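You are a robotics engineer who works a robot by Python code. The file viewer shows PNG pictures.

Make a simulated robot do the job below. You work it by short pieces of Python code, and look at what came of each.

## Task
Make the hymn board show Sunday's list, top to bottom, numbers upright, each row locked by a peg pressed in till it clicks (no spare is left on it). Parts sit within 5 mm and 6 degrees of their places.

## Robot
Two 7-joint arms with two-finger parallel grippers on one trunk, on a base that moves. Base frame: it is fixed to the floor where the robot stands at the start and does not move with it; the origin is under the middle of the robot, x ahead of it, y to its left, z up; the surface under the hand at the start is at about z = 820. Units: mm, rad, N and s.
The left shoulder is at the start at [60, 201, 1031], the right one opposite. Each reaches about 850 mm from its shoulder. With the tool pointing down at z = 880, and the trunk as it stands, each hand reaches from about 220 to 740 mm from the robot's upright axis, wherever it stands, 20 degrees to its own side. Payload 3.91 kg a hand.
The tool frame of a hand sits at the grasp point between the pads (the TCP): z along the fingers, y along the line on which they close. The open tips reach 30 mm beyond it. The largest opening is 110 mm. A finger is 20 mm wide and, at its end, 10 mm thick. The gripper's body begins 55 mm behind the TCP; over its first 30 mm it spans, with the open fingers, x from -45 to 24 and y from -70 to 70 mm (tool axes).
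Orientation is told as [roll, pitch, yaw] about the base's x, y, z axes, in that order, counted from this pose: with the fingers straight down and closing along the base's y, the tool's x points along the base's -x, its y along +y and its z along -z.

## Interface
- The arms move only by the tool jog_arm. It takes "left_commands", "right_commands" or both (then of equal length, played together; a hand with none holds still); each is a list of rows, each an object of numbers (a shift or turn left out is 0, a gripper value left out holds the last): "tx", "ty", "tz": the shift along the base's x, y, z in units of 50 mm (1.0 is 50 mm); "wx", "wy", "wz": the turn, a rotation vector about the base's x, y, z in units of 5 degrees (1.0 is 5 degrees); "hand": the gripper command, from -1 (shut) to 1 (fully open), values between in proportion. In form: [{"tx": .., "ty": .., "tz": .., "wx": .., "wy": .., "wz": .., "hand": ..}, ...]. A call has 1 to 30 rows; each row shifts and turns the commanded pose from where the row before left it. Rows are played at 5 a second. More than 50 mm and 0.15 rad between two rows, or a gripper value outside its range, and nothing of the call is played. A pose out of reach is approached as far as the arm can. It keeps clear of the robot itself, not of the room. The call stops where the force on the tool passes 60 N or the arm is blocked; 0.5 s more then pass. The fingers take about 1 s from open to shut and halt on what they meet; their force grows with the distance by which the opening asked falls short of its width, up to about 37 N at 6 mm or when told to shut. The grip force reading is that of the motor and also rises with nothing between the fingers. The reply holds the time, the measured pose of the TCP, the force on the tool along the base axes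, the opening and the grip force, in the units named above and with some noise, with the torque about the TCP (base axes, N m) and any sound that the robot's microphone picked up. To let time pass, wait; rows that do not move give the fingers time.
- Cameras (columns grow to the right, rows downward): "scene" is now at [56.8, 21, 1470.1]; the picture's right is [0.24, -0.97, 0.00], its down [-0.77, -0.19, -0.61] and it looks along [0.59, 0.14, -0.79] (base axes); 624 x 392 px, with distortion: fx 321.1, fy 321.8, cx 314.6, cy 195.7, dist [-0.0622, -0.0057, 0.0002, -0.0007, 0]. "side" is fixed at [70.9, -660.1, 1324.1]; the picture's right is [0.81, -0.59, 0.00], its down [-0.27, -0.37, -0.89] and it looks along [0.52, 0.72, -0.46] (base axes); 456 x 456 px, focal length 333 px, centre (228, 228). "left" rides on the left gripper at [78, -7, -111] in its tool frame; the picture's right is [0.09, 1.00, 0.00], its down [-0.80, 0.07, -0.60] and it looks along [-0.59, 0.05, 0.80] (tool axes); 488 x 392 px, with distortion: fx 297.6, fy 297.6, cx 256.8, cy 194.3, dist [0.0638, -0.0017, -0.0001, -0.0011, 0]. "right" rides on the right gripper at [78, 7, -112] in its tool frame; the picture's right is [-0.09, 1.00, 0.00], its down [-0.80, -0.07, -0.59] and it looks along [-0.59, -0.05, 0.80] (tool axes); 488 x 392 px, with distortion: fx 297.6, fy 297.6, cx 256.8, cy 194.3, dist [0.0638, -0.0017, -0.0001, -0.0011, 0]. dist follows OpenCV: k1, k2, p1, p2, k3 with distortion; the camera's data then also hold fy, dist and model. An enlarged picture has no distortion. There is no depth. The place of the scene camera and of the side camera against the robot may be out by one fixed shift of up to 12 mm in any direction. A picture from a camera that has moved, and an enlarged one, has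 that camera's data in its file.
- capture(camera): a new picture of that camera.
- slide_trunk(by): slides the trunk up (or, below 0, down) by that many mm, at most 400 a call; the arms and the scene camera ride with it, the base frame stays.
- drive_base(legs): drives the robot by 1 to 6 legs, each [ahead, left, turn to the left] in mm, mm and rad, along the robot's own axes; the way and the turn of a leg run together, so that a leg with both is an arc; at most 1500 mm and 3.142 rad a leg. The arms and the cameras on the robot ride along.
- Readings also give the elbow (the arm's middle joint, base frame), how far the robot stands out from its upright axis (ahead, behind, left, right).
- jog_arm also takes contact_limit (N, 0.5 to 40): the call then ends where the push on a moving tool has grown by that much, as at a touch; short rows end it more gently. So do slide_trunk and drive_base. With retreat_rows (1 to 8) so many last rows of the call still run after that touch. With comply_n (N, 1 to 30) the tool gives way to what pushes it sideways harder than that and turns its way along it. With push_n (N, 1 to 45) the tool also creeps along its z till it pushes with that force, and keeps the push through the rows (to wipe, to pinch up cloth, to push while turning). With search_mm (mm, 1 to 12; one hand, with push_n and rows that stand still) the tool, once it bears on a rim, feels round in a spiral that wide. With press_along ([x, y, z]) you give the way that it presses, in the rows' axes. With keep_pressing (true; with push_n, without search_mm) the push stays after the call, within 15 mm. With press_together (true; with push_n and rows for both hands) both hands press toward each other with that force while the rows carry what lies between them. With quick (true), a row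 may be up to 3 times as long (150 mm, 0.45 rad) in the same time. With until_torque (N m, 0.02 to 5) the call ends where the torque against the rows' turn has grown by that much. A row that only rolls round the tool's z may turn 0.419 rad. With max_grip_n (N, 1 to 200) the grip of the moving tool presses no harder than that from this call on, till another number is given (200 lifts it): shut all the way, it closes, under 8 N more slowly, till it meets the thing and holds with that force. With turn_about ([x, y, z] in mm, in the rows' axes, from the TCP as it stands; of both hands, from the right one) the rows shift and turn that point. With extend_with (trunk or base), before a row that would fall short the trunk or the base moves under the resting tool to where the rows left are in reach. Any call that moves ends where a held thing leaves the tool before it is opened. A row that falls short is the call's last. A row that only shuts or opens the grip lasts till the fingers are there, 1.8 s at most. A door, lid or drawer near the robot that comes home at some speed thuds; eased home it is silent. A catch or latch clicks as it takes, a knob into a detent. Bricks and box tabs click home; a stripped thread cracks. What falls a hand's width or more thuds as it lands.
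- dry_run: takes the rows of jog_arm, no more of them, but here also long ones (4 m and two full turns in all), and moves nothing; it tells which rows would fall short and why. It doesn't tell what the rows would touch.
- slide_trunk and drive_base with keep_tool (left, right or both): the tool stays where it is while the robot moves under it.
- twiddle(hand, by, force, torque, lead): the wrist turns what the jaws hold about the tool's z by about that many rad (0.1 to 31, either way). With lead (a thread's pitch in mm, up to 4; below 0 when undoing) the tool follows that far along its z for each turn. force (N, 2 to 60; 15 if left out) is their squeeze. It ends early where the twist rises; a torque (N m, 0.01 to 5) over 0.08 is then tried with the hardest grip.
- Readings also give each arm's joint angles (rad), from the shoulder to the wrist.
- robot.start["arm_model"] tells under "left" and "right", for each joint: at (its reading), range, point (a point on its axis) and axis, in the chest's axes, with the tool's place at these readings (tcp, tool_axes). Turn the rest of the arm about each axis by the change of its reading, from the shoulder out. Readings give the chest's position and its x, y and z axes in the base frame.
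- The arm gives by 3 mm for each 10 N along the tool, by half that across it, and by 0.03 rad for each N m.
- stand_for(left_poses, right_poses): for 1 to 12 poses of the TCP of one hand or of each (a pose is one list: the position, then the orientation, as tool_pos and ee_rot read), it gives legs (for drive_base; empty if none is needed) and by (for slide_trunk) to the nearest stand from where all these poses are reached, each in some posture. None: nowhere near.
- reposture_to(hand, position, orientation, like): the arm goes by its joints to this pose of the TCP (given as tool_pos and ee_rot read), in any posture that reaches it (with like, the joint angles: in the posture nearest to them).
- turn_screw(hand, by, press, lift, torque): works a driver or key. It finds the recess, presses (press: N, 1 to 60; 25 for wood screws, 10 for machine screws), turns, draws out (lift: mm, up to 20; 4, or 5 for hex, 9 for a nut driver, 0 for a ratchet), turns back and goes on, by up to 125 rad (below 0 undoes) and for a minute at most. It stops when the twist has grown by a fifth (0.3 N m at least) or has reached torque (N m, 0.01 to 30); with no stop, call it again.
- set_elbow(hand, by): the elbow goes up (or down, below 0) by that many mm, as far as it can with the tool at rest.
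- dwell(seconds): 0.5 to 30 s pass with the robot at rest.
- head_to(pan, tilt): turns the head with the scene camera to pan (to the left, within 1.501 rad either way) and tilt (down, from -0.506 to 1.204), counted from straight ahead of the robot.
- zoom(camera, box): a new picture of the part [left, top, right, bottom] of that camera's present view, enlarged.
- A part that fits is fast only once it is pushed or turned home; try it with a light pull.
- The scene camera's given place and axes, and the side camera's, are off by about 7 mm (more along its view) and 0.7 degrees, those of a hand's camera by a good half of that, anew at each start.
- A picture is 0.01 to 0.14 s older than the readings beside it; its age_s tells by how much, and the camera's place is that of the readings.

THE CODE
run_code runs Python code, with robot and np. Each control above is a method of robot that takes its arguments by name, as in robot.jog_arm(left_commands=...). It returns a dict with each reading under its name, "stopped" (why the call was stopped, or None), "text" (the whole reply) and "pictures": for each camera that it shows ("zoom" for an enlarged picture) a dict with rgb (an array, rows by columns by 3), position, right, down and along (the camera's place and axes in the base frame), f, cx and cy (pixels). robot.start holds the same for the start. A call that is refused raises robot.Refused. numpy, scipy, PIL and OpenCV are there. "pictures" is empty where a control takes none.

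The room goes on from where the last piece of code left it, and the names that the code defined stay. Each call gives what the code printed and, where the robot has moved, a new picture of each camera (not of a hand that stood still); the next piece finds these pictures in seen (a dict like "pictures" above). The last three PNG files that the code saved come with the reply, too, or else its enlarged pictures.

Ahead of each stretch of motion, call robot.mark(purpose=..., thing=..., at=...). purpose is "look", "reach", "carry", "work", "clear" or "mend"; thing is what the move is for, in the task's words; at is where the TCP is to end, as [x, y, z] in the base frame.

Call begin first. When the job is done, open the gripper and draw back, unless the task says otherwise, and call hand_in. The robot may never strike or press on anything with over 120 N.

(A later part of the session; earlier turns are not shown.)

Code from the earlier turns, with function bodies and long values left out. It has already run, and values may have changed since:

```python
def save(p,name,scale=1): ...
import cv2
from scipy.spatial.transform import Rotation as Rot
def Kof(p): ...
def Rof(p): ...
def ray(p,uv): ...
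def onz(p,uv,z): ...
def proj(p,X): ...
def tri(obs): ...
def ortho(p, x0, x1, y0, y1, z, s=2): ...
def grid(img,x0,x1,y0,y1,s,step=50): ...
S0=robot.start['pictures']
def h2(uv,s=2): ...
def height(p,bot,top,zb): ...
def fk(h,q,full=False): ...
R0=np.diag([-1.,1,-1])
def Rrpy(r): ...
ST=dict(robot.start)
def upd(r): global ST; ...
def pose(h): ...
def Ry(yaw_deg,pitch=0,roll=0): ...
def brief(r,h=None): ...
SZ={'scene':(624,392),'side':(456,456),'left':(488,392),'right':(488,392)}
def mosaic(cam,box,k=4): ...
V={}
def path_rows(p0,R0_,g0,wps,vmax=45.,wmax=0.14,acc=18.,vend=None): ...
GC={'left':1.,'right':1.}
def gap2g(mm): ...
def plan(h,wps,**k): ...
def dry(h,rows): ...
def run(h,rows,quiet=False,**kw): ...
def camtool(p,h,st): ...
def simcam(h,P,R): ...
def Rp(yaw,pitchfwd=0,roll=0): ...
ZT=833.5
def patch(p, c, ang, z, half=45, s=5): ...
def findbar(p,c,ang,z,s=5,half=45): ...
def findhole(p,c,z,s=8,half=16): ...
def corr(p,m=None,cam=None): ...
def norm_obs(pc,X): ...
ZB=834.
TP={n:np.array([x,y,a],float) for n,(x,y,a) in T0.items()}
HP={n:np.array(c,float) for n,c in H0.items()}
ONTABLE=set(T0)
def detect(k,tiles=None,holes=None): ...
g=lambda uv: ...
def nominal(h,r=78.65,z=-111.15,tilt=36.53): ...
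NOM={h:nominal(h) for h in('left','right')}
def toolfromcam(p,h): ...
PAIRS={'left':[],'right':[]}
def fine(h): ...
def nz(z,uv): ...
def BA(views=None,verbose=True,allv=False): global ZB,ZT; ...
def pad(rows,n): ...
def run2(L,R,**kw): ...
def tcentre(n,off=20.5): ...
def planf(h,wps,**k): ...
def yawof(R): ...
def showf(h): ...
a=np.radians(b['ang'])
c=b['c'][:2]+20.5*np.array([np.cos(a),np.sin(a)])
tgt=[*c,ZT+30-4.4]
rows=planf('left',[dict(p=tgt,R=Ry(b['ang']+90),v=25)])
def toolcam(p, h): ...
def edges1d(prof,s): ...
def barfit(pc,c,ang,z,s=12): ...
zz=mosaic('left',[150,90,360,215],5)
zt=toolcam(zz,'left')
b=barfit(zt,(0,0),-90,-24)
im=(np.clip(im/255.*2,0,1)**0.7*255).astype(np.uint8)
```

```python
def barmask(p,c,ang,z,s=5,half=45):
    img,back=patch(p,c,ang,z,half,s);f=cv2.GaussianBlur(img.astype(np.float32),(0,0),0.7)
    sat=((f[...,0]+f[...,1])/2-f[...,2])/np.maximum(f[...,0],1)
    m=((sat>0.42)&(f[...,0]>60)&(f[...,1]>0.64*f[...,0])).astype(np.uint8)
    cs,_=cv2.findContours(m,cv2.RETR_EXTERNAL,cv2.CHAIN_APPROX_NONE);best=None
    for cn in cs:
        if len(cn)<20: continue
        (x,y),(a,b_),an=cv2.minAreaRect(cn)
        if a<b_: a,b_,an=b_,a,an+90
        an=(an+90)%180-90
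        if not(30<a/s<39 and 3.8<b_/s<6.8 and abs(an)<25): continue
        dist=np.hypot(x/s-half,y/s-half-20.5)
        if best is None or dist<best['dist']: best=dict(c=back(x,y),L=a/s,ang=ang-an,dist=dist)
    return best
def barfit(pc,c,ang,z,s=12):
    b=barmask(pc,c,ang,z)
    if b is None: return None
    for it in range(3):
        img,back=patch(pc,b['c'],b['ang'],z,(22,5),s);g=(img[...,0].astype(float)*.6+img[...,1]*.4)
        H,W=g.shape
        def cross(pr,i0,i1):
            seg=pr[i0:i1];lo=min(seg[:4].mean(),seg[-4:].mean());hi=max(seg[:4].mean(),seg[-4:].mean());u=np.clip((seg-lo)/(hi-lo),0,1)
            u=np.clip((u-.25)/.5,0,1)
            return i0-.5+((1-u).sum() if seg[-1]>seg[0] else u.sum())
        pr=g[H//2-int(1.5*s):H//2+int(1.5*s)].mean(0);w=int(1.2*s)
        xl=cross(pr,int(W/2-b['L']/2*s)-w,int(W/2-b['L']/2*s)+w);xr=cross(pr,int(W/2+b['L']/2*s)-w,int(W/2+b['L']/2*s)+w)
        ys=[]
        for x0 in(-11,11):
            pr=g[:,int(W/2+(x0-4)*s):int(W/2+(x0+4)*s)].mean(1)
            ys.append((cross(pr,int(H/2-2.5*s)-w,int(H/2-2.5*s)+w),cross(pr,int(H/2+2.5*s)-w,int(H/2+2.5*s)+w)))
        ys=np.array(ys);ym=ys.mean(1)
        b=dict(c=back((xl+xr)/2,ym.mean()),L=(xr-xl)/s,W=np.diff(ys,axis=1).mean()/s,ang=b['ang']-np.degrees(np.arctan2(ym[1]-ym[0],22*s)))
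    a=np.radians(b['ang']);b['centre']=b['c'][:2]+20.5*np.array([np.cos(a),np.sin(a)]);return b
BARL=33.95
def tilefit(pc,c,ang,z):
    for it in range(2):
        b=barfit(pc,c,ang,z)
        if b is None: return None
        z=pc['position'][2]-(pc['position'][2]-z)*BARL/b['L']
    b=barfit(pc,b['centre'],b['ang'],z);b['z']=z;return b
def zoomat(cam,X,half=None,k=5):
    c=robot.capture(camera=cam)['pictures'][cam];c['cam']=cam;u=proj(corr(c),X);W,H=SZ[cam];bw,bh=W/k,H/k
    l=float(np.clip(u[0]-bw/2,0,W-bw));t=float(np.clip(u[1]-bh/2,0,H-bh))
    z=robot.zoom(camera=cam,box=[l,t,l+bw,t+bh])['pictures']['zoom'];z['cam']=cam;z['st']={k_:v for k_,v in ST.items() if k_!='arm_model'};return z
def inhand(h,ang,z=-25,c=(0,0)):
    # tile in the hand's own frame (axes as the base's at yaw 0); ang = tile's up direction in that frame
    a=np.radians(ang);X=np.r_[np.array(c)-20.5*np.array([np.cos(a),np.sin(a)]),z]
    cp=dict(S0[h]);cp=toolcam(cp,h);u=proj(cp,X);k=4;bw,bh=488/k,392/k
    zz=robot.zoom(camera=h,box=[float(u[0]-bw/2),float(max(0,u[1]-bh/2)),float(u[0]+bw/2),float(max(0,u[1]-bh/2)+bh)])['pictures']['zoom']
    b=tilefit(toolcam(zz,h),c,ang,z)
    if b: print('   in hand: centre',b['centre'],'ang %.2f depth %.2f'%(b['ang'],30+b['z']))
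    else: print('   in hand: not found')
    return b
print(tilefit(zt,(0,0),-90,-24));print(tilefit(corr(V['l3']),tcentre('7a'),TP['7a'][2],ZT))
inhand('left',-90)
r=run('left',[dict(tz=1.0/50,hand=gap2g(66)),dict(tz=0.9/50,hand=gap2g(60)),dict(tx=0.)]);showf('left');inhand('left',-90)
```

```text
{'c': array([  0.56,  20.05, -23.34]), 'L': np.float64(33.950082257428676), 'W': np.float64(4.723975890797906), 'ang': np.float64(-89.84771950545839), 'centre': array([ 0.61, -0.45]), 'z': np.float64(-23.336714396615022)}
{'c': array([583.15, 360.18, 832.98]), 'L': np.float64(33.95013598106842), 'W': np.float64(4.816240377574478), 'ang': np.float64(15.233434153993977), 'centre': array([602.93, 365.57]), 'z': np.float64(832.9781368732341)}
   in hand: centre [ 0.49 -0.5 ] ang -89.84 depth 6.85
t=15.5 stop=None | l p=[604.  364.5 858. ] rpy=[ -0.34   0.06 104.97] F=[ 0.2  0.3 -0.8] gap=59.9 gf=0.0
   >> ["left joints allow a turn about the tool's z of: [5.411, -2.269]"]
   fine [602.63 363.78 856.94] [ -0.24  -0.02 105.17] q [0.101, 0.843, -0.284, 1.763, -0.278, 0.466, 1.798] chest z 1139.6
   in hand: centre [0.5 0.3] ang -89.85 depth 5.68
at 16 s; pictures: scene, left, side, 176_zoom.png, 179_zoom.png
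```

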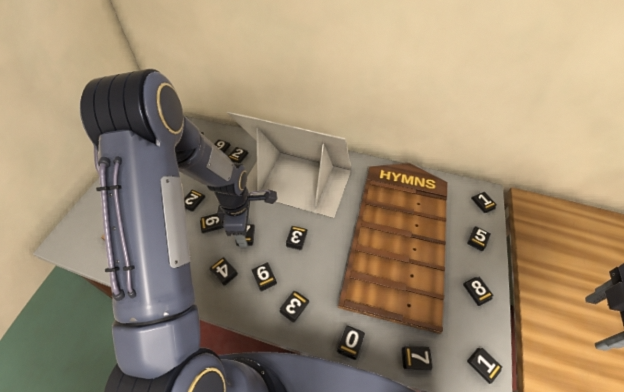

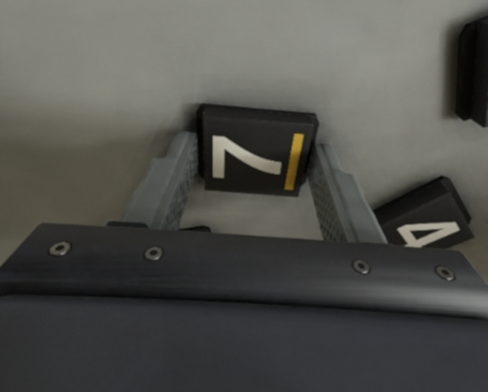

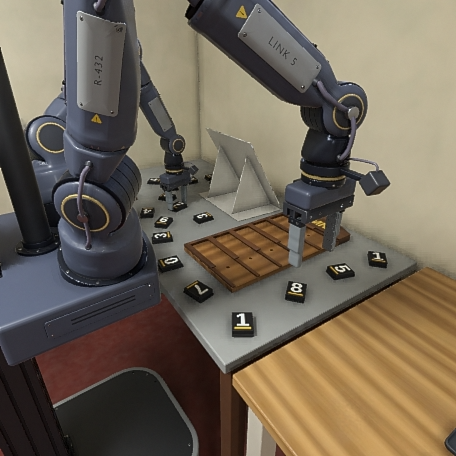

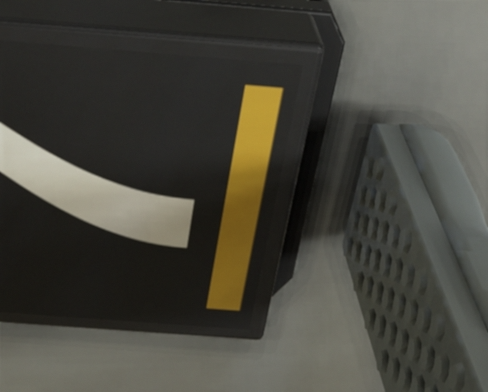

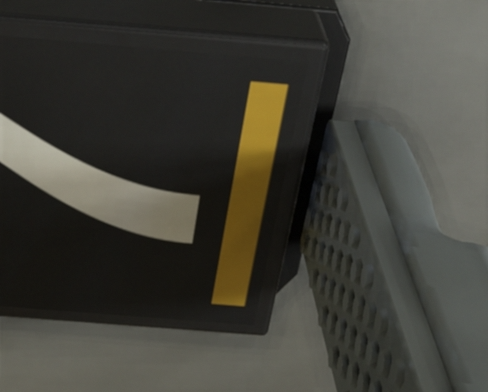

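```python
r=run('left',[dict(tz=1.1/50),dict(tx=0.),dict(hand=-1.)],max_grip_n=18);showf('left');inhand('left',-90)
za=robot.zoom(camera='left',box=[160,105,241,170])['pictures']['zoom'];zb_=robot.zoom(camera='left',box=[275,110,356,175])['pictures']['zoom']
def boost(im,k=2): return (np.clip(im/255.*k,0,1)**0.7*255).astype(np.uint8)
out=[]
for z,s in((za,-1),(zb_,1)):
    im=cv2.resize(boost(z['rgb']),None,fx=1.5,fy=1.5,interpolation=cv2.INTER_CUBIC);tc=toolcam(z,'left')
    for d in(0,2,4,6):
        u=(proj(tc,[-9.5,s*27,-30+d])+.5)*1.5-.5;cv2.circle(im,tuple(int(round(x)) for x in u),2,(255,0,0),-1)
    out.append(im)
save(np.hstack(out),'a.png')
```

```text
t=17.0 stop=None | l p=[602.8 364.7 859.6] rpy=[ -0.29   0.   104.97] F=[-0.4  1.2  0.8] gap=53.1 gf=18.1
   >> ["left joints allow a turn about the tool's z of: [5.411, -2.269]"]
   fine [604.11 365.47 858.88] [ -0.21  -0.04 105.05] q [0.099, 0.84, -0.286, 1.761, -0.278, 0.471, 1.796] chest z 1139.6
   in hand: centre [ 0.35 -0.09] ang -89.84 depth 3.57
at 17 s; pictures: scene, left, side, a.png
```

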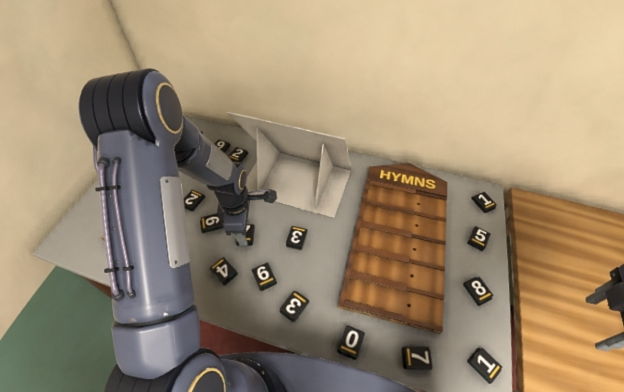

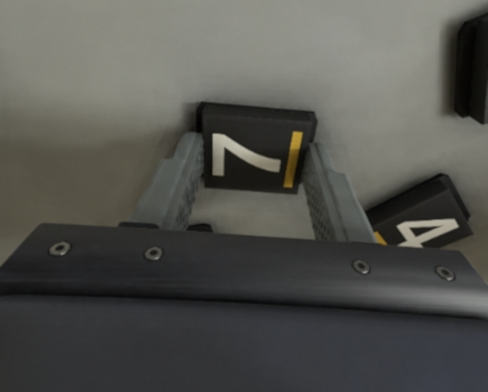

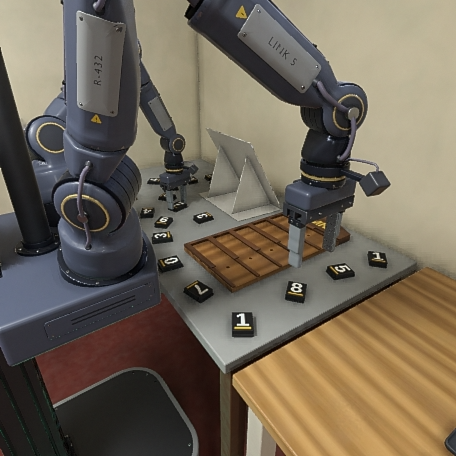

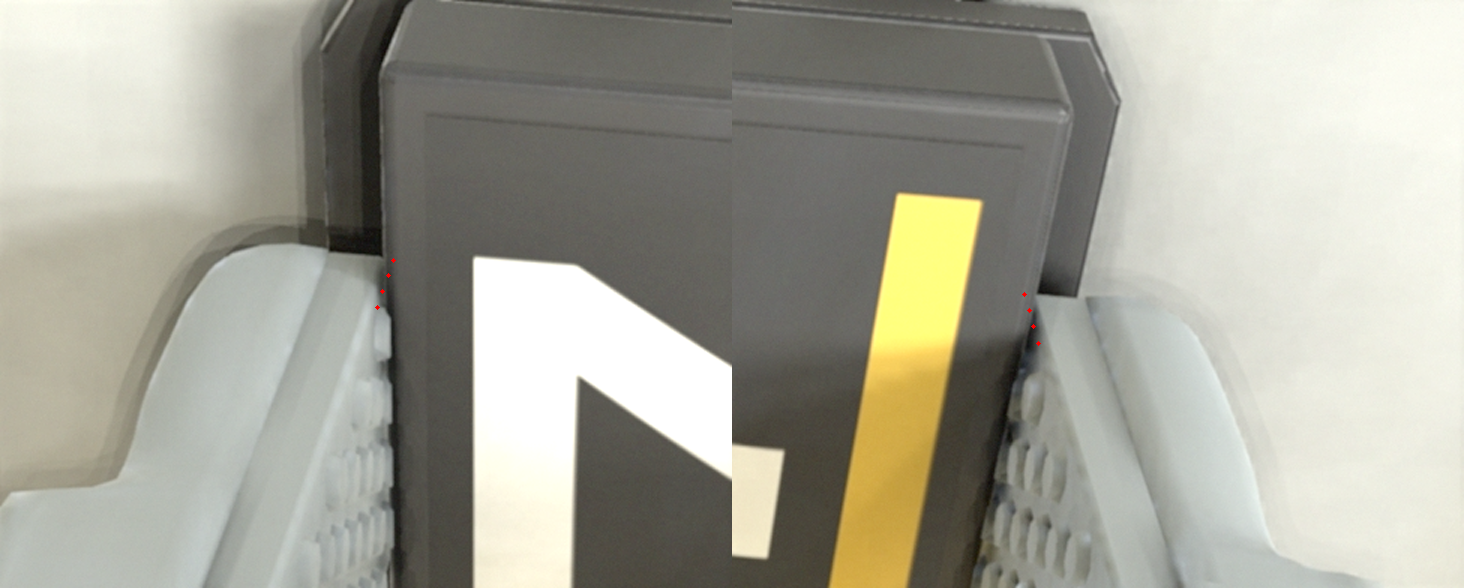

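```python
def bframe():
    Hs=np.array([HP[i] for i in range(1,6)]);d=np.polyfit(np.arange(5),Hs,1);w=-d[0]/np.linalg.norm(d[0])
    return d,w,np.array([-w[1],w[0]]),np.degrees(np.arctan2(w[1],w[0]))
def bpt(row,u,w=0,z=None):
    d,ew,eu,a=bframe();p=d[1]+d[0]*(row-1)+eu*u+ew*w
    return p if z is None else np.r_[p,z]
print(bframe())
BANG=bframe()[3]
p0,_=pose('left');hv=bpt(5,-15,0,ZB+39.4+11)
wps=[dict(p=p0+[0,0,60],r=45),dict(p=hv+[0,0,35],R=Ry(BANG+90),r=45),dict(p=hv)]
rows=plan('left',wps);d=dry('left',rows);print(len(rows),d)
if 'every row' in d:
    robot.mark(purpose='carry',thing='number tile 7 into the bottom row',at=bpt(5,126,0,ZB+39.4).tolist())
    r=run('left',rows+[dict(tx=0.)]);showf('left');print(hv);b=inhand('left',-90)
```

```text
(array([[-76.05,   1.91],
       [812.21, -88.2 ]]), array([ 1.  , -0.03]), array([0.03, 1.  ]), np.float64(-1.438240814437483))
15 every row is in reach
t=21.1 stop=None | l p=[508.4 -93.9 884.6] rpy=[ 0.29 -0.06 88.64] F=[-0.6 -0.1  0.3] gap=53.1 gf=17.4
   >> ["left joints allow a turn about the tool's z of: [6.109, -1.222]"]
   fine [508.7  -92.65 883.65] [ 0.28  0.02 88.75] q [-0.909, 1.206, -0.15, 1.55, -0.147, 0.66, 2.517] chest z 1138.3
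[507.63 -95.56 883.88]
   in hand: centre [ 0.34 -0.09] ang -89.85 depth 3.56
at 21 s; pictures: scene, left, side, 190_zoom.png
```

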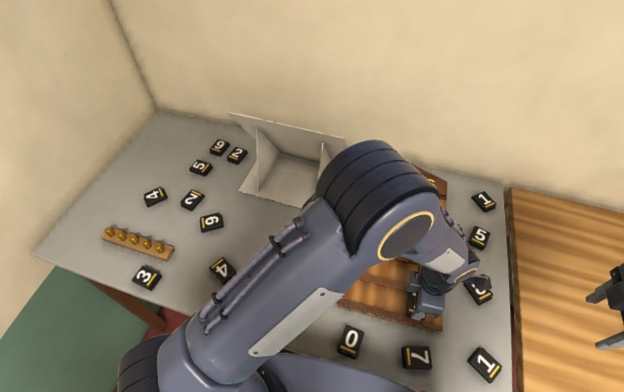

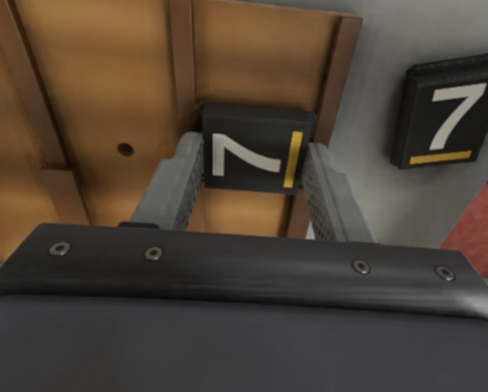

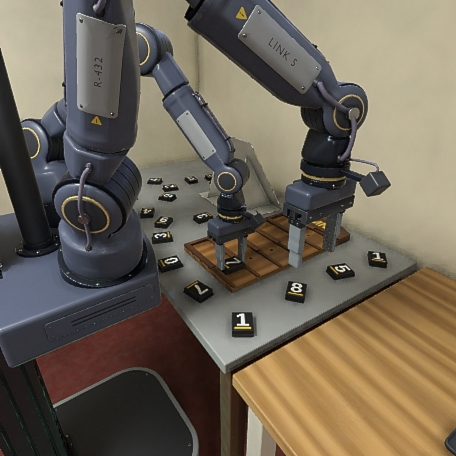

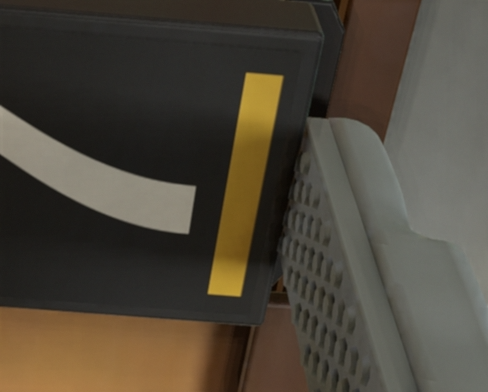

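```python
V['l4']=mosaic('left',[0,0,400,235],4);tc=toolcam(V['l4'],'left')
z=-50.4+4
im,back=patch(tc,(-20,-30),0,z,(100,60),7)
save(boost(im,1.6),'a.png')
print(findhole(tc,(14,-76),-50.4))
g=im.astype(float)
import matplotlib;matplotlib.use('Agg');import matplotlib.pyplot as plt
yy=np.array([back(i,0)[1] for i in range(im.shape[1])]);xx=np.array([back(0,i)[0] for i in range(im.shape[0])])
fig,ax=plt.subplots(2,1,figsize=(14,8))
for a_,(x0,x1) in zip(ax,[(-60,-50),(-45,-35)]):
    m=(xx>x0)&(xx<x1)
    for ci,cl in enumerate('rgb'): a_.plot(yy,g[m][...,ci].mean(0),cl)
    a_.set_xticks(range(-130,71,5));a_.grid()
plt.tight_layout();plt.savefig('b.png');plt.close()
```

```text
{'c': array([ 15.3 , -76.86, -50.4 ]), 'd': 9.031061172485352}
Traceback (most recent call last):
  File "code28", line 8, in <module>
    import matplotlib;matplotlib.use('Agg');import matplotlib.pyplot as plt
    ^^^^^^^^^^^^^^^^^
ModuleNotFoundError: No module named 'matplotlib'
at 21 s; pictures: a.png
```

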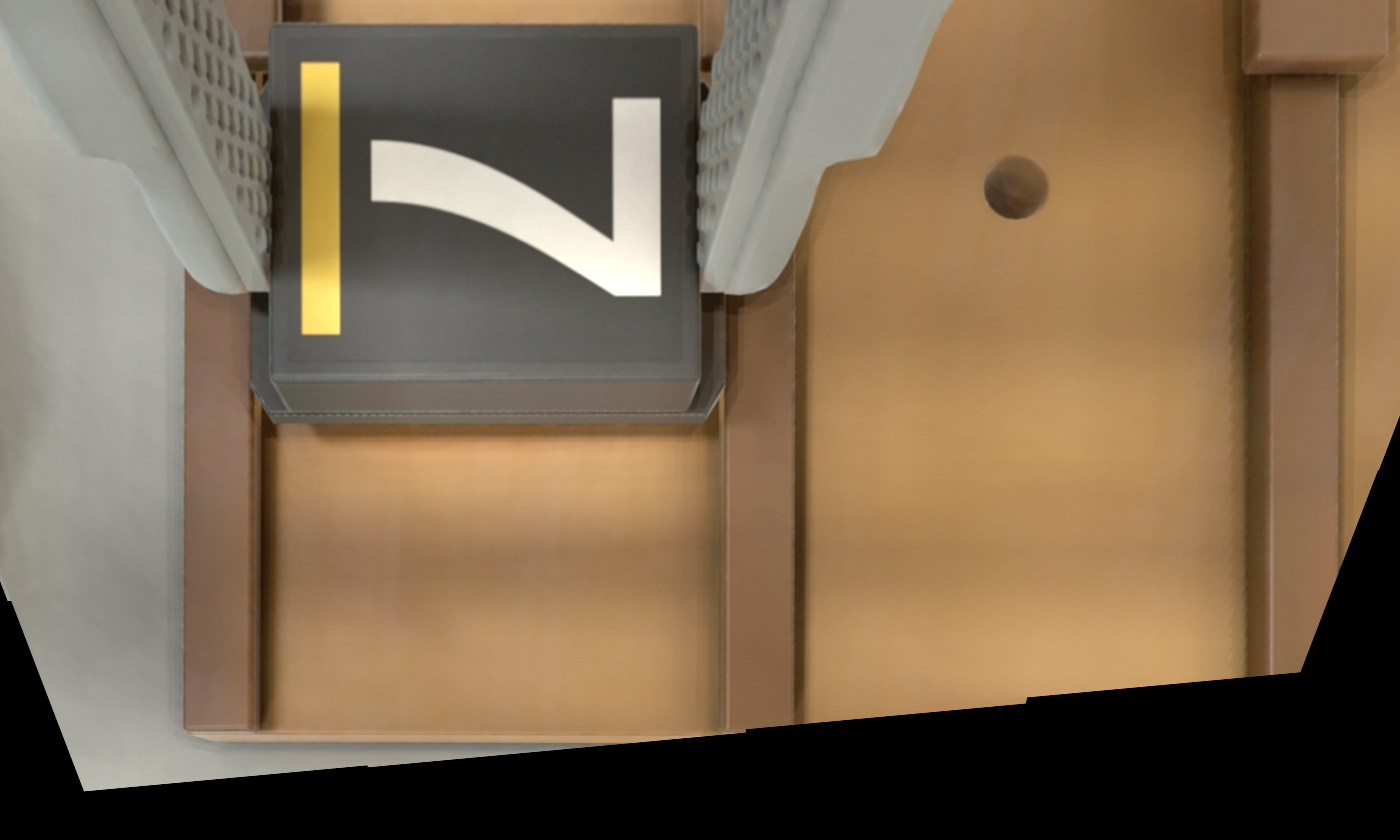

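```python
ZPRI=[833.5,5,1.5,1.5]
detect('l4',tiles=[],holes=[4]);ONTABLE.discard('7a')
import inspect
BA()
pc=corr(V['r1'])
im,back=patch(pc,bpt(3,40),bframe()[3],ZB+8,(130,60),5.5)
for u in(0,14,148,149): 
    x=int((130-(u-40))*5.5);cv2.line(im,(x,0),(x,25),(0,255,255),1)
save(boost(im,1.5),'a.png')
```

```text
l3 2 rms 0.29 max 0.4 dv [ 0.25 -0.44 -0.1 ] [0.02 0.02 0.  ]
r2 4 rms 0.67 max 1.5 dv [-0.1   0.18  0.02] [-0.02 -0.02  0.01]
l4 1 rms 0.55 max 0.7 dv [ 0.28 -0.58  0.05] [0.02 0.02 0.01]
scene [ 1.2  -9.6   5.02] [ 0.    0.05 -0.39] sd [0.82 0.98 0.77] [0.07 0.06 0.05]
side [ 5.77 -3.77 -4.02] [0.08 0.29 0.04] sd [0.64 0.75 0.93] [0.03 0.03 0.03]
left [ 1.15  0.55 -2.02] [-0.14  0.12 -0.23] sd [0.19 0.27 0.65] [0.05 0.04 0.04]
right [-0.58 -2.47 -3.96] [ 0.27 -0.07  0.61] sd [0.21 0.3  0.69] [0.08 0.05 0.04]
ZT 835.39+-0.63 ZB 836.11 holes {1: [811.8, -87.3], 2: [735.9, -85.5], 3: [659.9, -83.7], 4: [584.1, -81.6], 5: [507.9, -79.8]} sd [0.4  0.36] fing [ 9.52 55.84 29.87]
at 21 s; pictures: a.png
```

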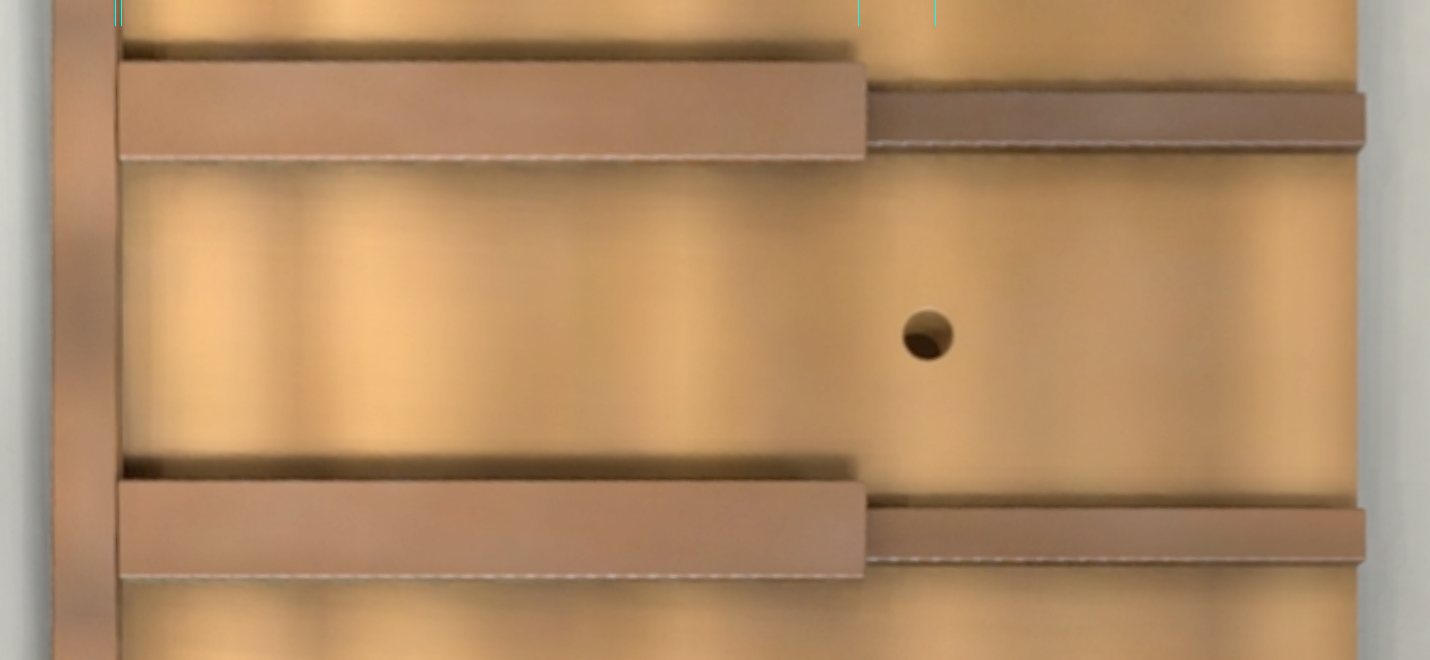

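```python
r=run('left',[dict(tz=-3/50),dict(tz=-2.5/50),dict(tz=-1.5/50)]+[dict(tz=-0.8/50)]*5,contact_limit=2.0);showf('left');inhand('left',-90)
def vgap(pr,yy,y0,w=2.0):
    m=np.abs(yy-y0)<w;d=np.abs(np.gradient(pr,axis=0)).sum(-1)*m;i=np.argmax(d);j=np.arange(i-2,i+3);return float((yy[j]*d[j]).sum()/d[j].sum())
V['l5']=mosaic('left',[0,0,400,235],4);tc=toolcam(V['l5'],'left')
im,back=patch(tc,(-20,-30),0,-39.4+5,(100,60),7)
save(boost(im,1.6),'a.png');print(findhole(tc,(14,-76),-39.4))
```

```text
t=23.0 stop=stopped in row 7 (left hand): the force on the tool changed by as much as was asked; the commanded pose now lies on the row's line, as far along as the tool got | l p=[506.8 -93.7 875.1] rpy=[ 0.11 -0.06 88.58] F=[ 0.3  0.7 -0.7] gap=53.1 gf=17.5
   >> ["left joints allow a turn about the tool's z of: [6.109, -1.222]", "stopped in row 7 (left hand): the force on the tool changed by as much as was asked; the commanded pose now lies on the row's line, as far along as the tool got"]
   fine [506.75 -94.55 875.85] [ 0.25 -0.13 88.63] q [-0.913, 1.225, -0.152, 1.546, -0.145, 0.644, 2.52] chest z 1138.3
   in hand: centre [-0.34 -0.12] ang -89.82 depth 4.93
{'c': array([ 14.08, -76.61, -39.4 ]), 'd': 8.870006561279297}
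at 23 s; pictures: scene, left, side, a.png
```

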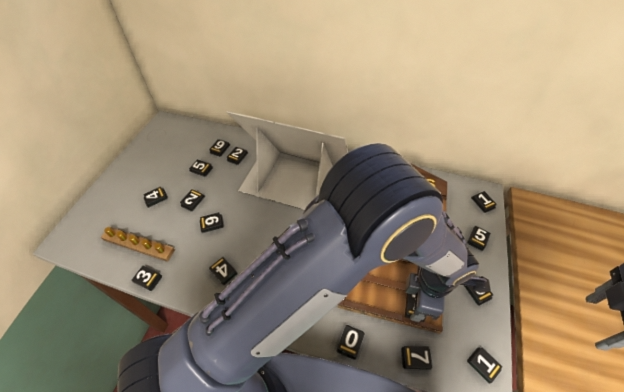

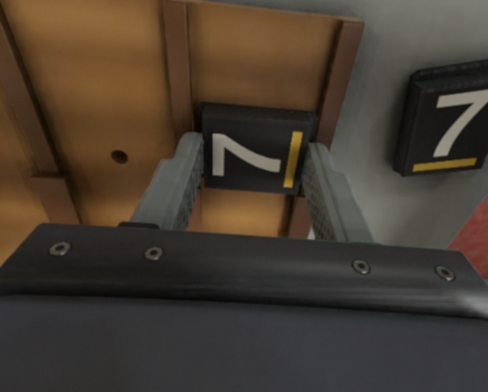

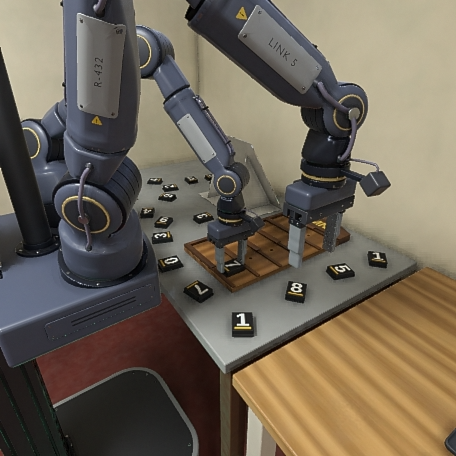

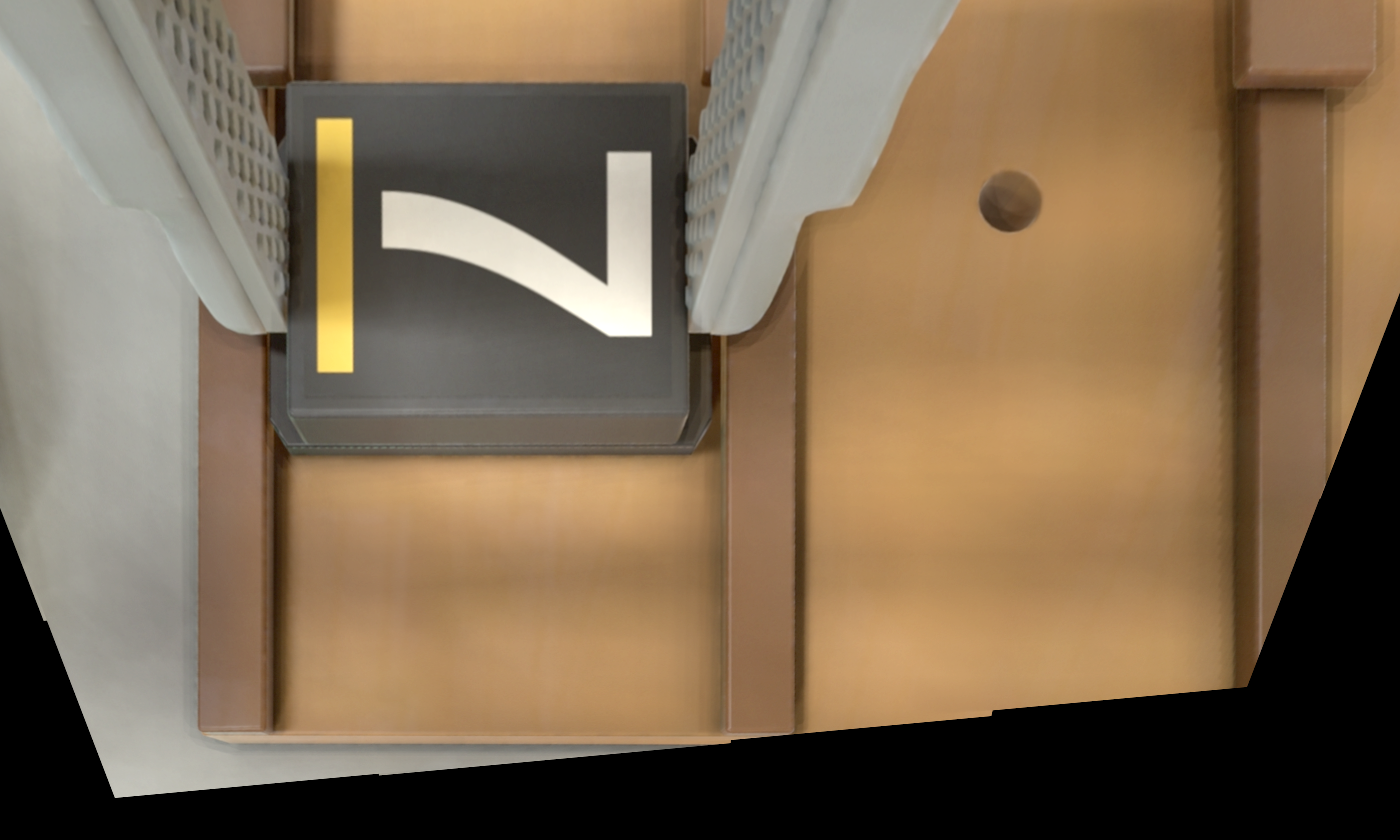

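```python
d,ew,eu,BANG=bframe()
def vrow(v,**k): return dict(tx=float(v[0]/50),ty=float(v[1]/50),tz=float(v[2]/50) if len(v)>2 else 0.,**k)
rows=[vrow(np.r_[eu*2+ew*0.7,-0.5]),vrow(eu*4),vrow(eu*5)]+[vrow(eu*20.5)]*6+[vrow(eu*3),vrow(eu*2),vrow(eu*1.5),vrow(eu*1.0)]
p0=(pose('left')[0]+fine('left')[0])/2
r=run('left',rows,contact_limit=5.0);p1,_=showf('left');print((p1+pose('left')[0])/2-p0);inhand('left',-90)
```

```text
t=27.6 stop=stopped in row 8 (left hand): the force on the tool changed by as much as was asked; the commanded pose now lies on the row's line, as far along as the tool got | l p=[512.2  -7.6 876.2] rpy=[ 0.86 -0.11 88.52] F=[-2.1  1.6  0.5] gap=53.1 gf=17.6
   >> ["left joints allow a turn about the tool's z of: [6.109, -1.571]", "stopped in row 8 (left hand): the force on the tool changed by as much as was asked; the commanded pose now lies on the row's line, as far along as the tool got"]
   fine [511.68  -7.42 875.92] [ 0.76 -0.12 88.54] q [-0.801, 1.101, -0.199, 1.778, -0.175, 0.513, 2.4] chest z 1138.3
[ 5.16 86.61  0.58]
   in hand: centre [-0.35 -0.09] ang -89.83 depth 4.96
at 28 s; pictures: scene, left, side, 223_zoom.png
```

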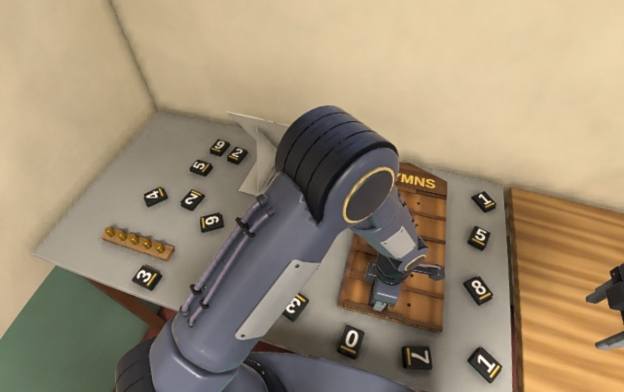

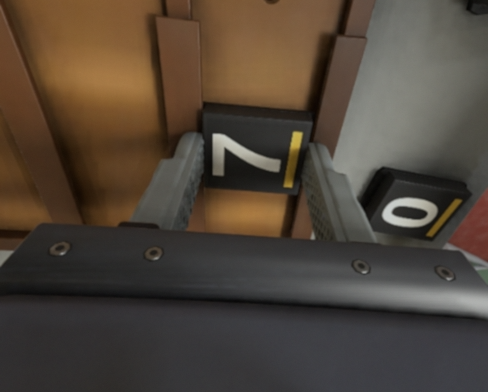

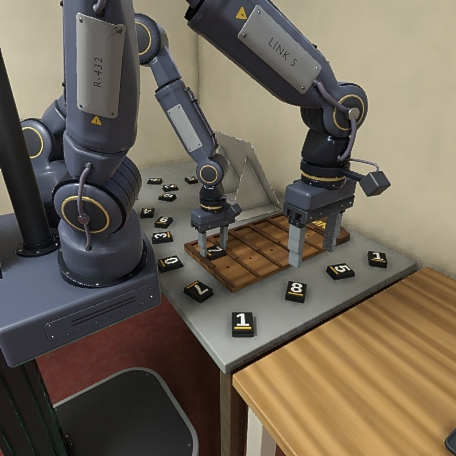

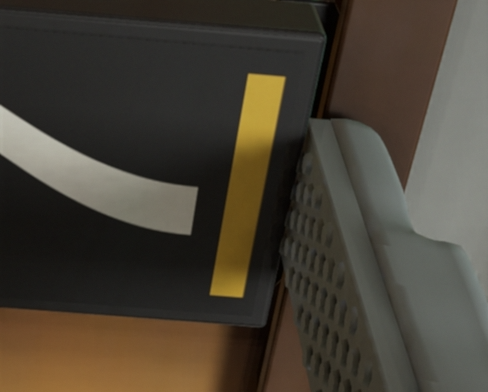

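```python
V['l6']=mosaic('left',[0,0,400,245],4);tc=toolcam(V['l6'],'left')
im,back=patch(tc,(0,-30),0,-39.4+8,(100,85),6)
save(boost(im,1.6),'a.png')
def sidecheck():
    z=robot.zoom(camera='side',box=[180,195,360,310])['pictures']['zoom'];z['cam']='side';pc=corr(z);out={}
    for n in HP:
        b=findhole(pc,HP[n],ZB)
        if b: out[n]=(b['c'][:2]-HP[n]).round(1).tolist()
    return out
print(sidecheck(),{n:(findhole(corr(V['sd1']),HP[n],ZB)['c'][:2]-HP[n]).round(1).tolist() for n in HP})
```

```text
{1: [0.0, 0.9], 3: [-0.0, 0.4], 4: [-0.4, 0.1], 5: [-0.0, 0.4]} {1: [-0.1, -0.1], 2: [-0.0, -0.1], 3: [-0.1, -0.1], 4: [-0.3, -0.3], 5: [-0.1, -0.2]}
at 28 s; pictures: a.png
```

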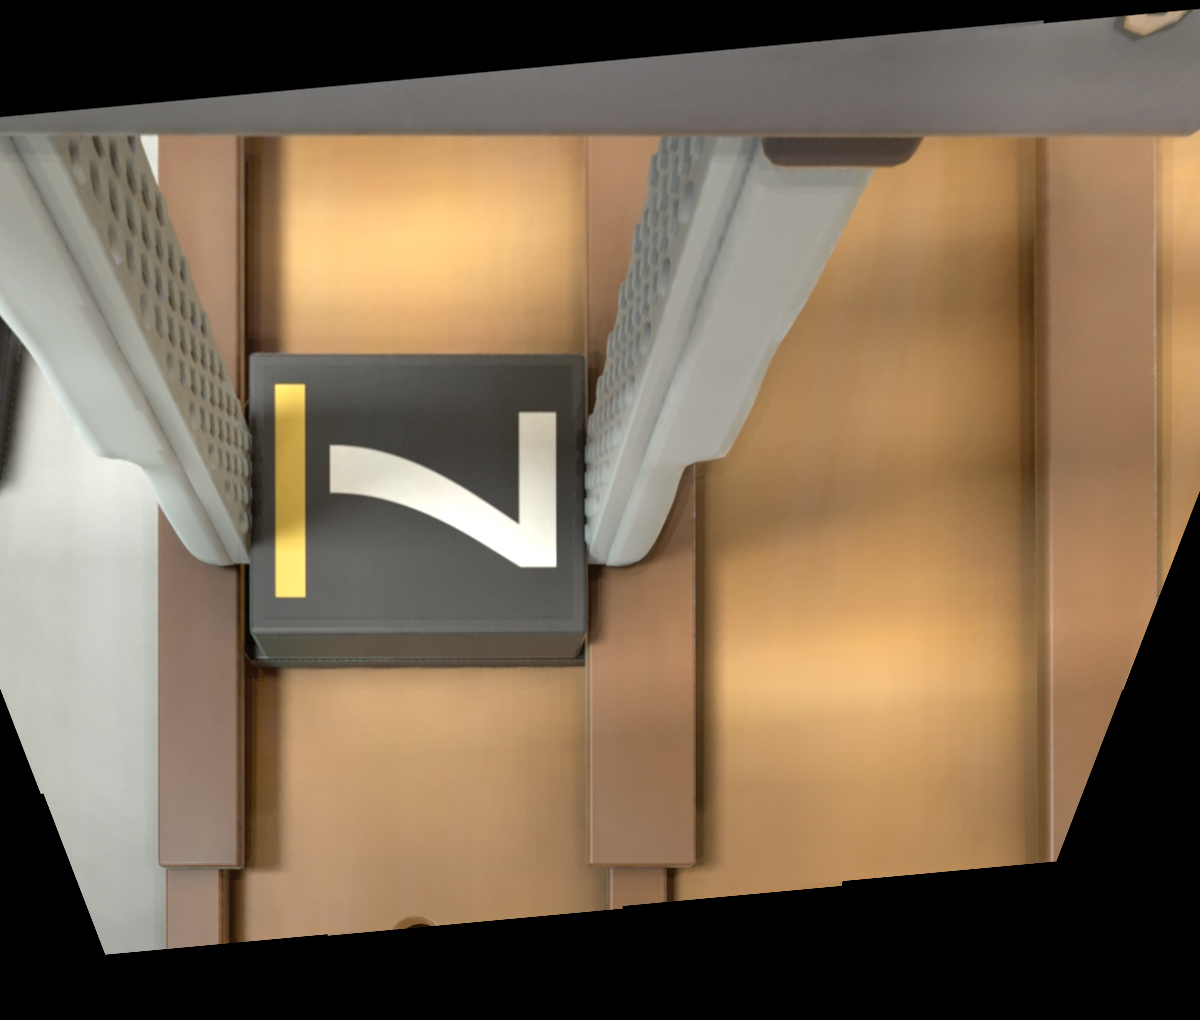

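```python
rows=[vrow(eu*3-ew*0.9),vrow(eu*5)]+[vrow(eu*10.5)]*4+[vrow(eu*3),vrow(eu*2),vrow(eu*1.5),vrow(eu*1.0)]
p0=(pose('left')[0]+fine('left')[0])/2
r=run('left',rows,contact_limit=6.0,comply_n=2);p1,_=showf('left');print((p1+pose('left')[0])/2-p0);inhand('left',-90)
V['l7']=mosaic('left',[130,0,400,245],3);tc=toolcam(V['l7'],'left')
im,back=patch(tc,(0,0),0,-39.4+8,(60,85),6)
save(boost(im,1.6),'a.png')
```

```text
t=30.7 stop=None | l p=[513.7  47.6 875.7] rpy=[ 0.63  0.23 88.41] F=[-3.8 -3.6 -1.2] gap=53.1 gf=17.8
   >> ["left joints allow a turn about the tool's z of: [6.109, -1.745]"]
   fine [513.99  47.2  876.51] [ 0.57  0.23 88.43] q [-0.716, 1.028, -0.236, 1.909, -0.202, 0.424, 2.314] chest z 1138.3
[ 1.91 54.91  0.05]
   in hand: centre [-0.37 -0.09] ang -89.85 depth 4.98
at 31 s; pictures: scene, left, side, a.png
```

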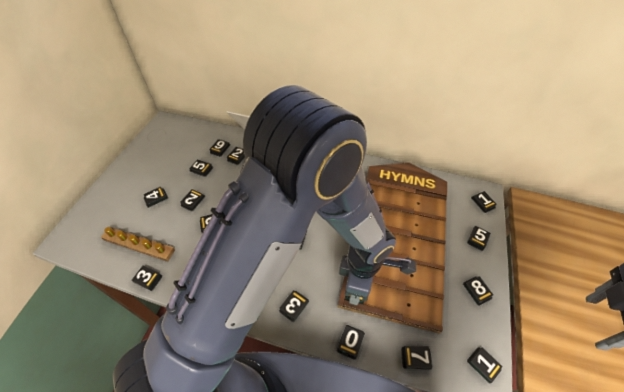

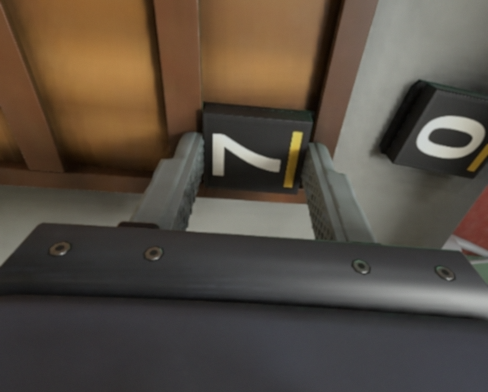

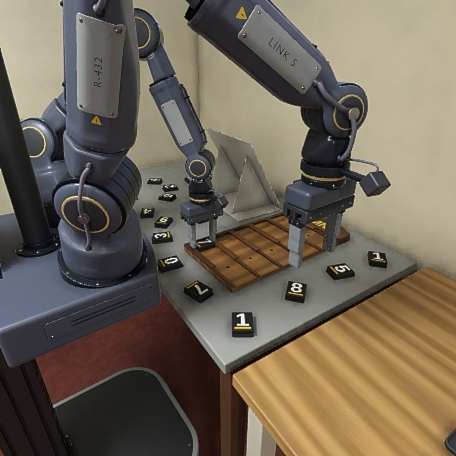

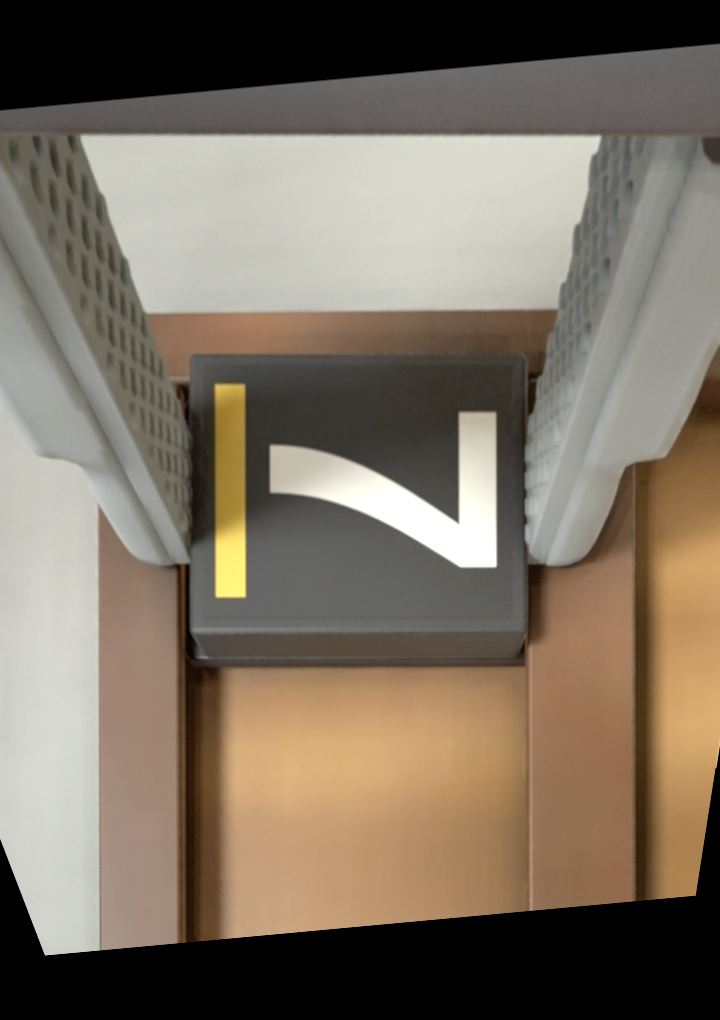

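```python
def qimg(im):
    f=im.astype(np.float32);return (f[...,1]-f[...,2])/np.maximum(f[...,0],8)
def profs(tc,z,x0,x1,s=10,Y=135):
    im,back=patch(tc,((x0+x1)/2,0),0,z,(Y,(x1-x0)/2),s)
    yy=np.array([back(i,0)[1] for i in range(im.shape[1])]);valid=(im.max(-1)>0).all(0)
    return yy,im.astype(np.float32).mean(0),valid
for k,z in(('l5',-34.4),('l4',-42.2)):
    tc=toolcam(V[k],'left');yy,pr,va=profs(tc,z,-55,-40)
    for y0 in(42,33,-34,-43,-110,-119):
        m=np.nonzero(np.abs(yy-y0)<2.6)[0][::4]
        print(k,y0,' '.join('%.1f:%d/%d'%(yy[i],pr[i,0],100*(pr[i,1]-pr[i,2])/pr[i,0]) for i in m))
```

```text
l5 42 44.5:72/5 44.2:72/6 43.8:66/5 43.3:65/5 43.0:63/5 42.5:61/6 42.2:58/6 41.8:60/12 41.3:56/19 41.0:58/18 40.5:58/17 40.2:59/18 39.8:59/18
l5 33 35.5:66/20 35.2:66/21 34.8:67/21 34.3:68/21 34.0:68/22 33.5:69/22 33.2:69/21 32.8:65/23 32.3:53/27 32.0:47/27 31.5:44/24 31.2:32/26 30.8:16/37
l5 -34 -31.4:67/30 -31.8:62/30 -32.2:59/30 -32.7:58/30 -33.1:49/32 -33.4:56/28 -33.8:58/29 -34.2:80/19 -34.7:71/24 -35.1:71/25 -35.4:72/25 -35.8:72/24 -36.2:72/25
l5 -43 -40.4:72/24 -40.8:72/25 -41.2:72/24 -41.7:72/24 -42.1:72/24 -42.4:72/24 -42.8:72/24 -43.2:62/25 -43.7:31/34 -44.1:30/37 -44.4:31/37 -44.8:42/34 -45.2:65/31
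l5 -110 -107.4:32/37 -107.8:34/37 -108.2:35/36 -108.7:36/36 -109.1:38/35 -109.4:46/29 -109.8:53/20 -110.2:57/20 -110.7:46/27 -111.1:42/28 -111.4:38/28 -111.8:33/27 -112.2:29/28
code34:12: RuntimeWarning: invalid value encountered in scalar divide
  print(k,y0,' '.join('%.1f:%d/%d'%(yy[i],pr[i,0],100*(pr[i,1]-pr[i,2])/pr[i,0]) for i in m))
Traceback (most recent call last):
  File "code34", line 12, in <module>
    print(k,y0,' '.join('%.1f:%d/%d'%(yy[i],pr[i,0],100*(pr[i,1]-pr[i,2])/pr[i,0]) for i in m))
               ~~~~~~~~^^^^^^^^^^^^^^^^^^^^^^^^^^^^^^^^^^^^^^^^^^^^^^^^^^^^^^^^^^^^^^^^^^^^^^^
  File "code34", line 12, in <genexpr>
    print(k,y0,' '.join('%.1f:%d/%d'%(yy[i],pr[i,0],100*(pr[i,1]-pr[i,2])/pr[i,0]) for i in m))
                        ~~~~~~~~~~~~^~~~~~~~~~~~~~~~~~~~~~~~~~~~~~~~~~~~~~~~~~~~~~
ValueError: cannot convert float NaN to integer
at 31 s; pictures: none, as the robot has not moved
```

```python
def wrap(a): return (a+180)%360-180
def meas(h):
    p1,R1=pose(h);p2,R2=fine(h)
    return (p1+p2)/2,Rot.from_matrix([R1,R2]).mean().as_matrix()
CR={'left':Rrpy(np.radians([0.25,0,88.5])),'right':Rrpy(np.radians([0.1,0,89.9]))}
def planc(h,wps,**k):
    p,_=meas(h);return path_rows(p,CR[h],GC[h],wps,**k)
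def rotof(rows):
    R=np.eye(3)
    for r in rows: R=Rot.from_rotvec(np.radians(5*np.array([r.get('wx',0),r.get('wy',0),r.get('wz',0)]))).as_matrix()@R
    return R
def go(h,rows,check=True,**kw):
    if check:
        d=dry(h,rows)
        if 'every row' not in d: raise RuntimeError(d)
    r=run(h,rows,**kw)
    if not r['stopped']: CR[h]=rotof(rows)@CR[h]
    elif np.linalg.norm(rotof(rows)-np.eye(3))>0.03: CR[h]=pose(h)[1]
    else: CR[h]=rotof(rows)@CR[h]
    return r
def rowfit(tc,row,sgn,zf,show=None):
    """tc: camera in the hand frame; sgn=+1 if the hand's yaw is +90 (board-up = -y_T), -1 otherwise; zf: guess of the floor's z"""
    z=zf+5;cy,cz=tc['position'][1:];E=[]
    for (x0,x1) in((-58,-46),(-46,-34)):
        yy,pr,va=profs(tc,z,x0,x1);q=(pr[:,1]-pr[:,2])/np.maximum(pr[:,0],5);lr=np.log(np.maximum(pr[:,0],3))
        for w in(-119,-43,43,119):
            up=-sgn*np.sign(w)>0;nr=1 if abs(w)<50 else 2   # rail number counted outward
            idx=row-nr if up else row+nr-1    # rail index 0..5
            if idx<=0 or idx>5: continue
            o=-int(np.sign(w))  # outward direction in array index (yy falls with index)
            cand=np.nonzero(np.abs(yy-w)<4.0)[0]
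            if not va[cand[0]-12:cand[-1]+12].all(): continue
            sc=[]
            for i in cand:
                a=i+o*np.arange(1,8);b=i-o*np.arange(1,8)
                sc.append(-(q[a].mean()-q[b].mean())*6 if idx==5 else (q[a].mean()-q[b].mean())*5-(lr[a].mean()-lr[b].mean()))
            sc=np.array(sc);j=np.argmax(sc)
            if sc[j]>0.35: E.append((w,yy[cand[j]],(x0+x1)/2,sc[j]))
    E=np.array(E);print('   edges',[(int(e[0]),round(e[1],1)) for e in E.tolist()])
    A=np.c_[E[:,0],np.ones(len(E))];wt=np.where(abs(E[:,0])<50,1,.5)
    (k,c),*_=np.linalg.lstsq(A*wt[:,None],E[:,1]*wt,rcond=None)
    cen=cy+(c-cy)/k;zr=cz-(cz-z)/k
    res=E[:,1]-A@[k,c]
    if show:
        im,back=patch(tc,(-10,0),0,zr,(135,60),4.5);im=boost(im,1.6)
        for w in(-119,-109,-43,-33,33,43,109,119):
            x=int(round((135-(w+cen))*4.5-.5));cv2.line(im,(x,400),(x,430),(0,255,255),1)
        save(im,show)
    return dict(y=cen,zf=zr-5,res=float(np.abs(res).max()))
for k,z in(('l5',-39.4),('l4',-47.4)): print(rowfit(toolcam(V[k],'left'),5,1,z,show='a.png'))
def Rz(a): return Rot.from_rotvec([0,0,np.radians(a)]).as_matrix()
def yaw_now(h): return yawof(CR[h])[2]
def turn_to(h,yaw,dyaw):
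    # rotation vector that ends level at 'yaw', going the way of dyaw (degrees, may pass 180)
    half=Rz(dyaw/2)@CR[h];return half,Ry(yaw)
HOV=9.
def reach_wps(h,n,yaw,lift=45,via=None,gap=70,dy=None):
    p0,_=meas(h);c=tcentre(n);hv=np.r_[c,ZT+30+HOV];y0=yaw_now(h);dy=wrap(yaw-y0) if dy is None else dy
    zt=max(p0[2]+lift,hv[2]+35) if lift else None
    pts=([np.r_[p0[:2],zt]] if lift else [])+[np.array(v,float) for v in (via or [])]+[np.r_[c,hv[2]+40]]
    seq=[p0]+pts if not lift else pts
    L=np.r_[0,np.cumsum([np.linalg.norm(b-a) for a,b in zip(seq[:-1],seq[1:])])];wps=[]
    if lift: wps.append(dict(p=pts[0],r=35,g=GC[h]))
    for p,l in zip(seq[1:],L[1:]):
        u=l/L[-1];prev=yawof(wps[-1]['R'])[2] if wps and 'R' in wps[-1] else y0
        if abs(dy*u-(wps[-1].get('u',0) if wps else 0)*dy)>170:
            um=(u+(wps[-1].get('u',0) if wps else 0))/2;pm=(p+(wps[-1]['p'] if wps else p0))/2
            wps.append(dict(p=pm,R=Ry(y0+dy*um),r=10,u=um,g=gap2g(gap)))
        wps.append(dict(p=p,R=Ry(y0+dy*u),r=35 if u>=1 else 80,g=gap2g(gap),u=u))
    wps.append(dict(p=hv,R=Ry(yaw),g=gap2g(gap),v=25));return wps
def release(h,gap=64):
    r=run(h,[dict(hand=gap2g(gap))],quiet=True);return r
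robot.mark(purpose='clear',thing='number tile 7 in the bottom row',at=(pose('left')[0]+[0,0,45]).tolist())
release('left')
n='3a';yaw=wrap(TP[n][2]-90)
robot.mark(purpose='reach',thing='number tile 3 for the bottom row',at=[*tcentre(n),ZT+25.5])
r=go('left',planc('left',reach_wps('left',n,yaw))+[dict(tx=0.)]);showf('left');print(tcentre(n),yaw)
b=inhand('left',90,z=-30-HOV)
```

```text
edges [(-43, -43.6), (43, 41.8), (-43, -43.6), (43, 41.8)]
{'y': np.float64(-0.860020848058765), 'zf': np.float64(-40.61038684578129), 'res': 0.0}
   edges [(-43, -42.8), (43, 43.0), (-43, -42.8), (43, 43.0)]
{'y': np.float64(0.0920459044589288), 'zf': np.float64(-47.85333610139587), 'res': 0.04999999999999716}
   >> ["left joints allow a turn about the tool's z of: [6.109, -1.745]"]
t=34.7 stop=None | l p=[628.4 227.5 874.4] rpy=[ 0.46  0.   89.38] F=[-0.4  0.1 -0.2] gap=70.2 gf=0.0
   >> ["left joints allow a turn about the tool's z of: [5.411, -2.094]"]
   fine [627.93 227.73 873.79] [ 0.34  0.   89.31] q [-0.206, 0.929, -0.257, 1.719, -0.279, 0.55, 1.852] chest z 1137.8
[627.8  226.12] 89.35973325697023
   in hand: centre [-0.29 -0.19] ang 90.13 depth -11.99
at 35 s; pictures: scene, left, side, a.png
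```

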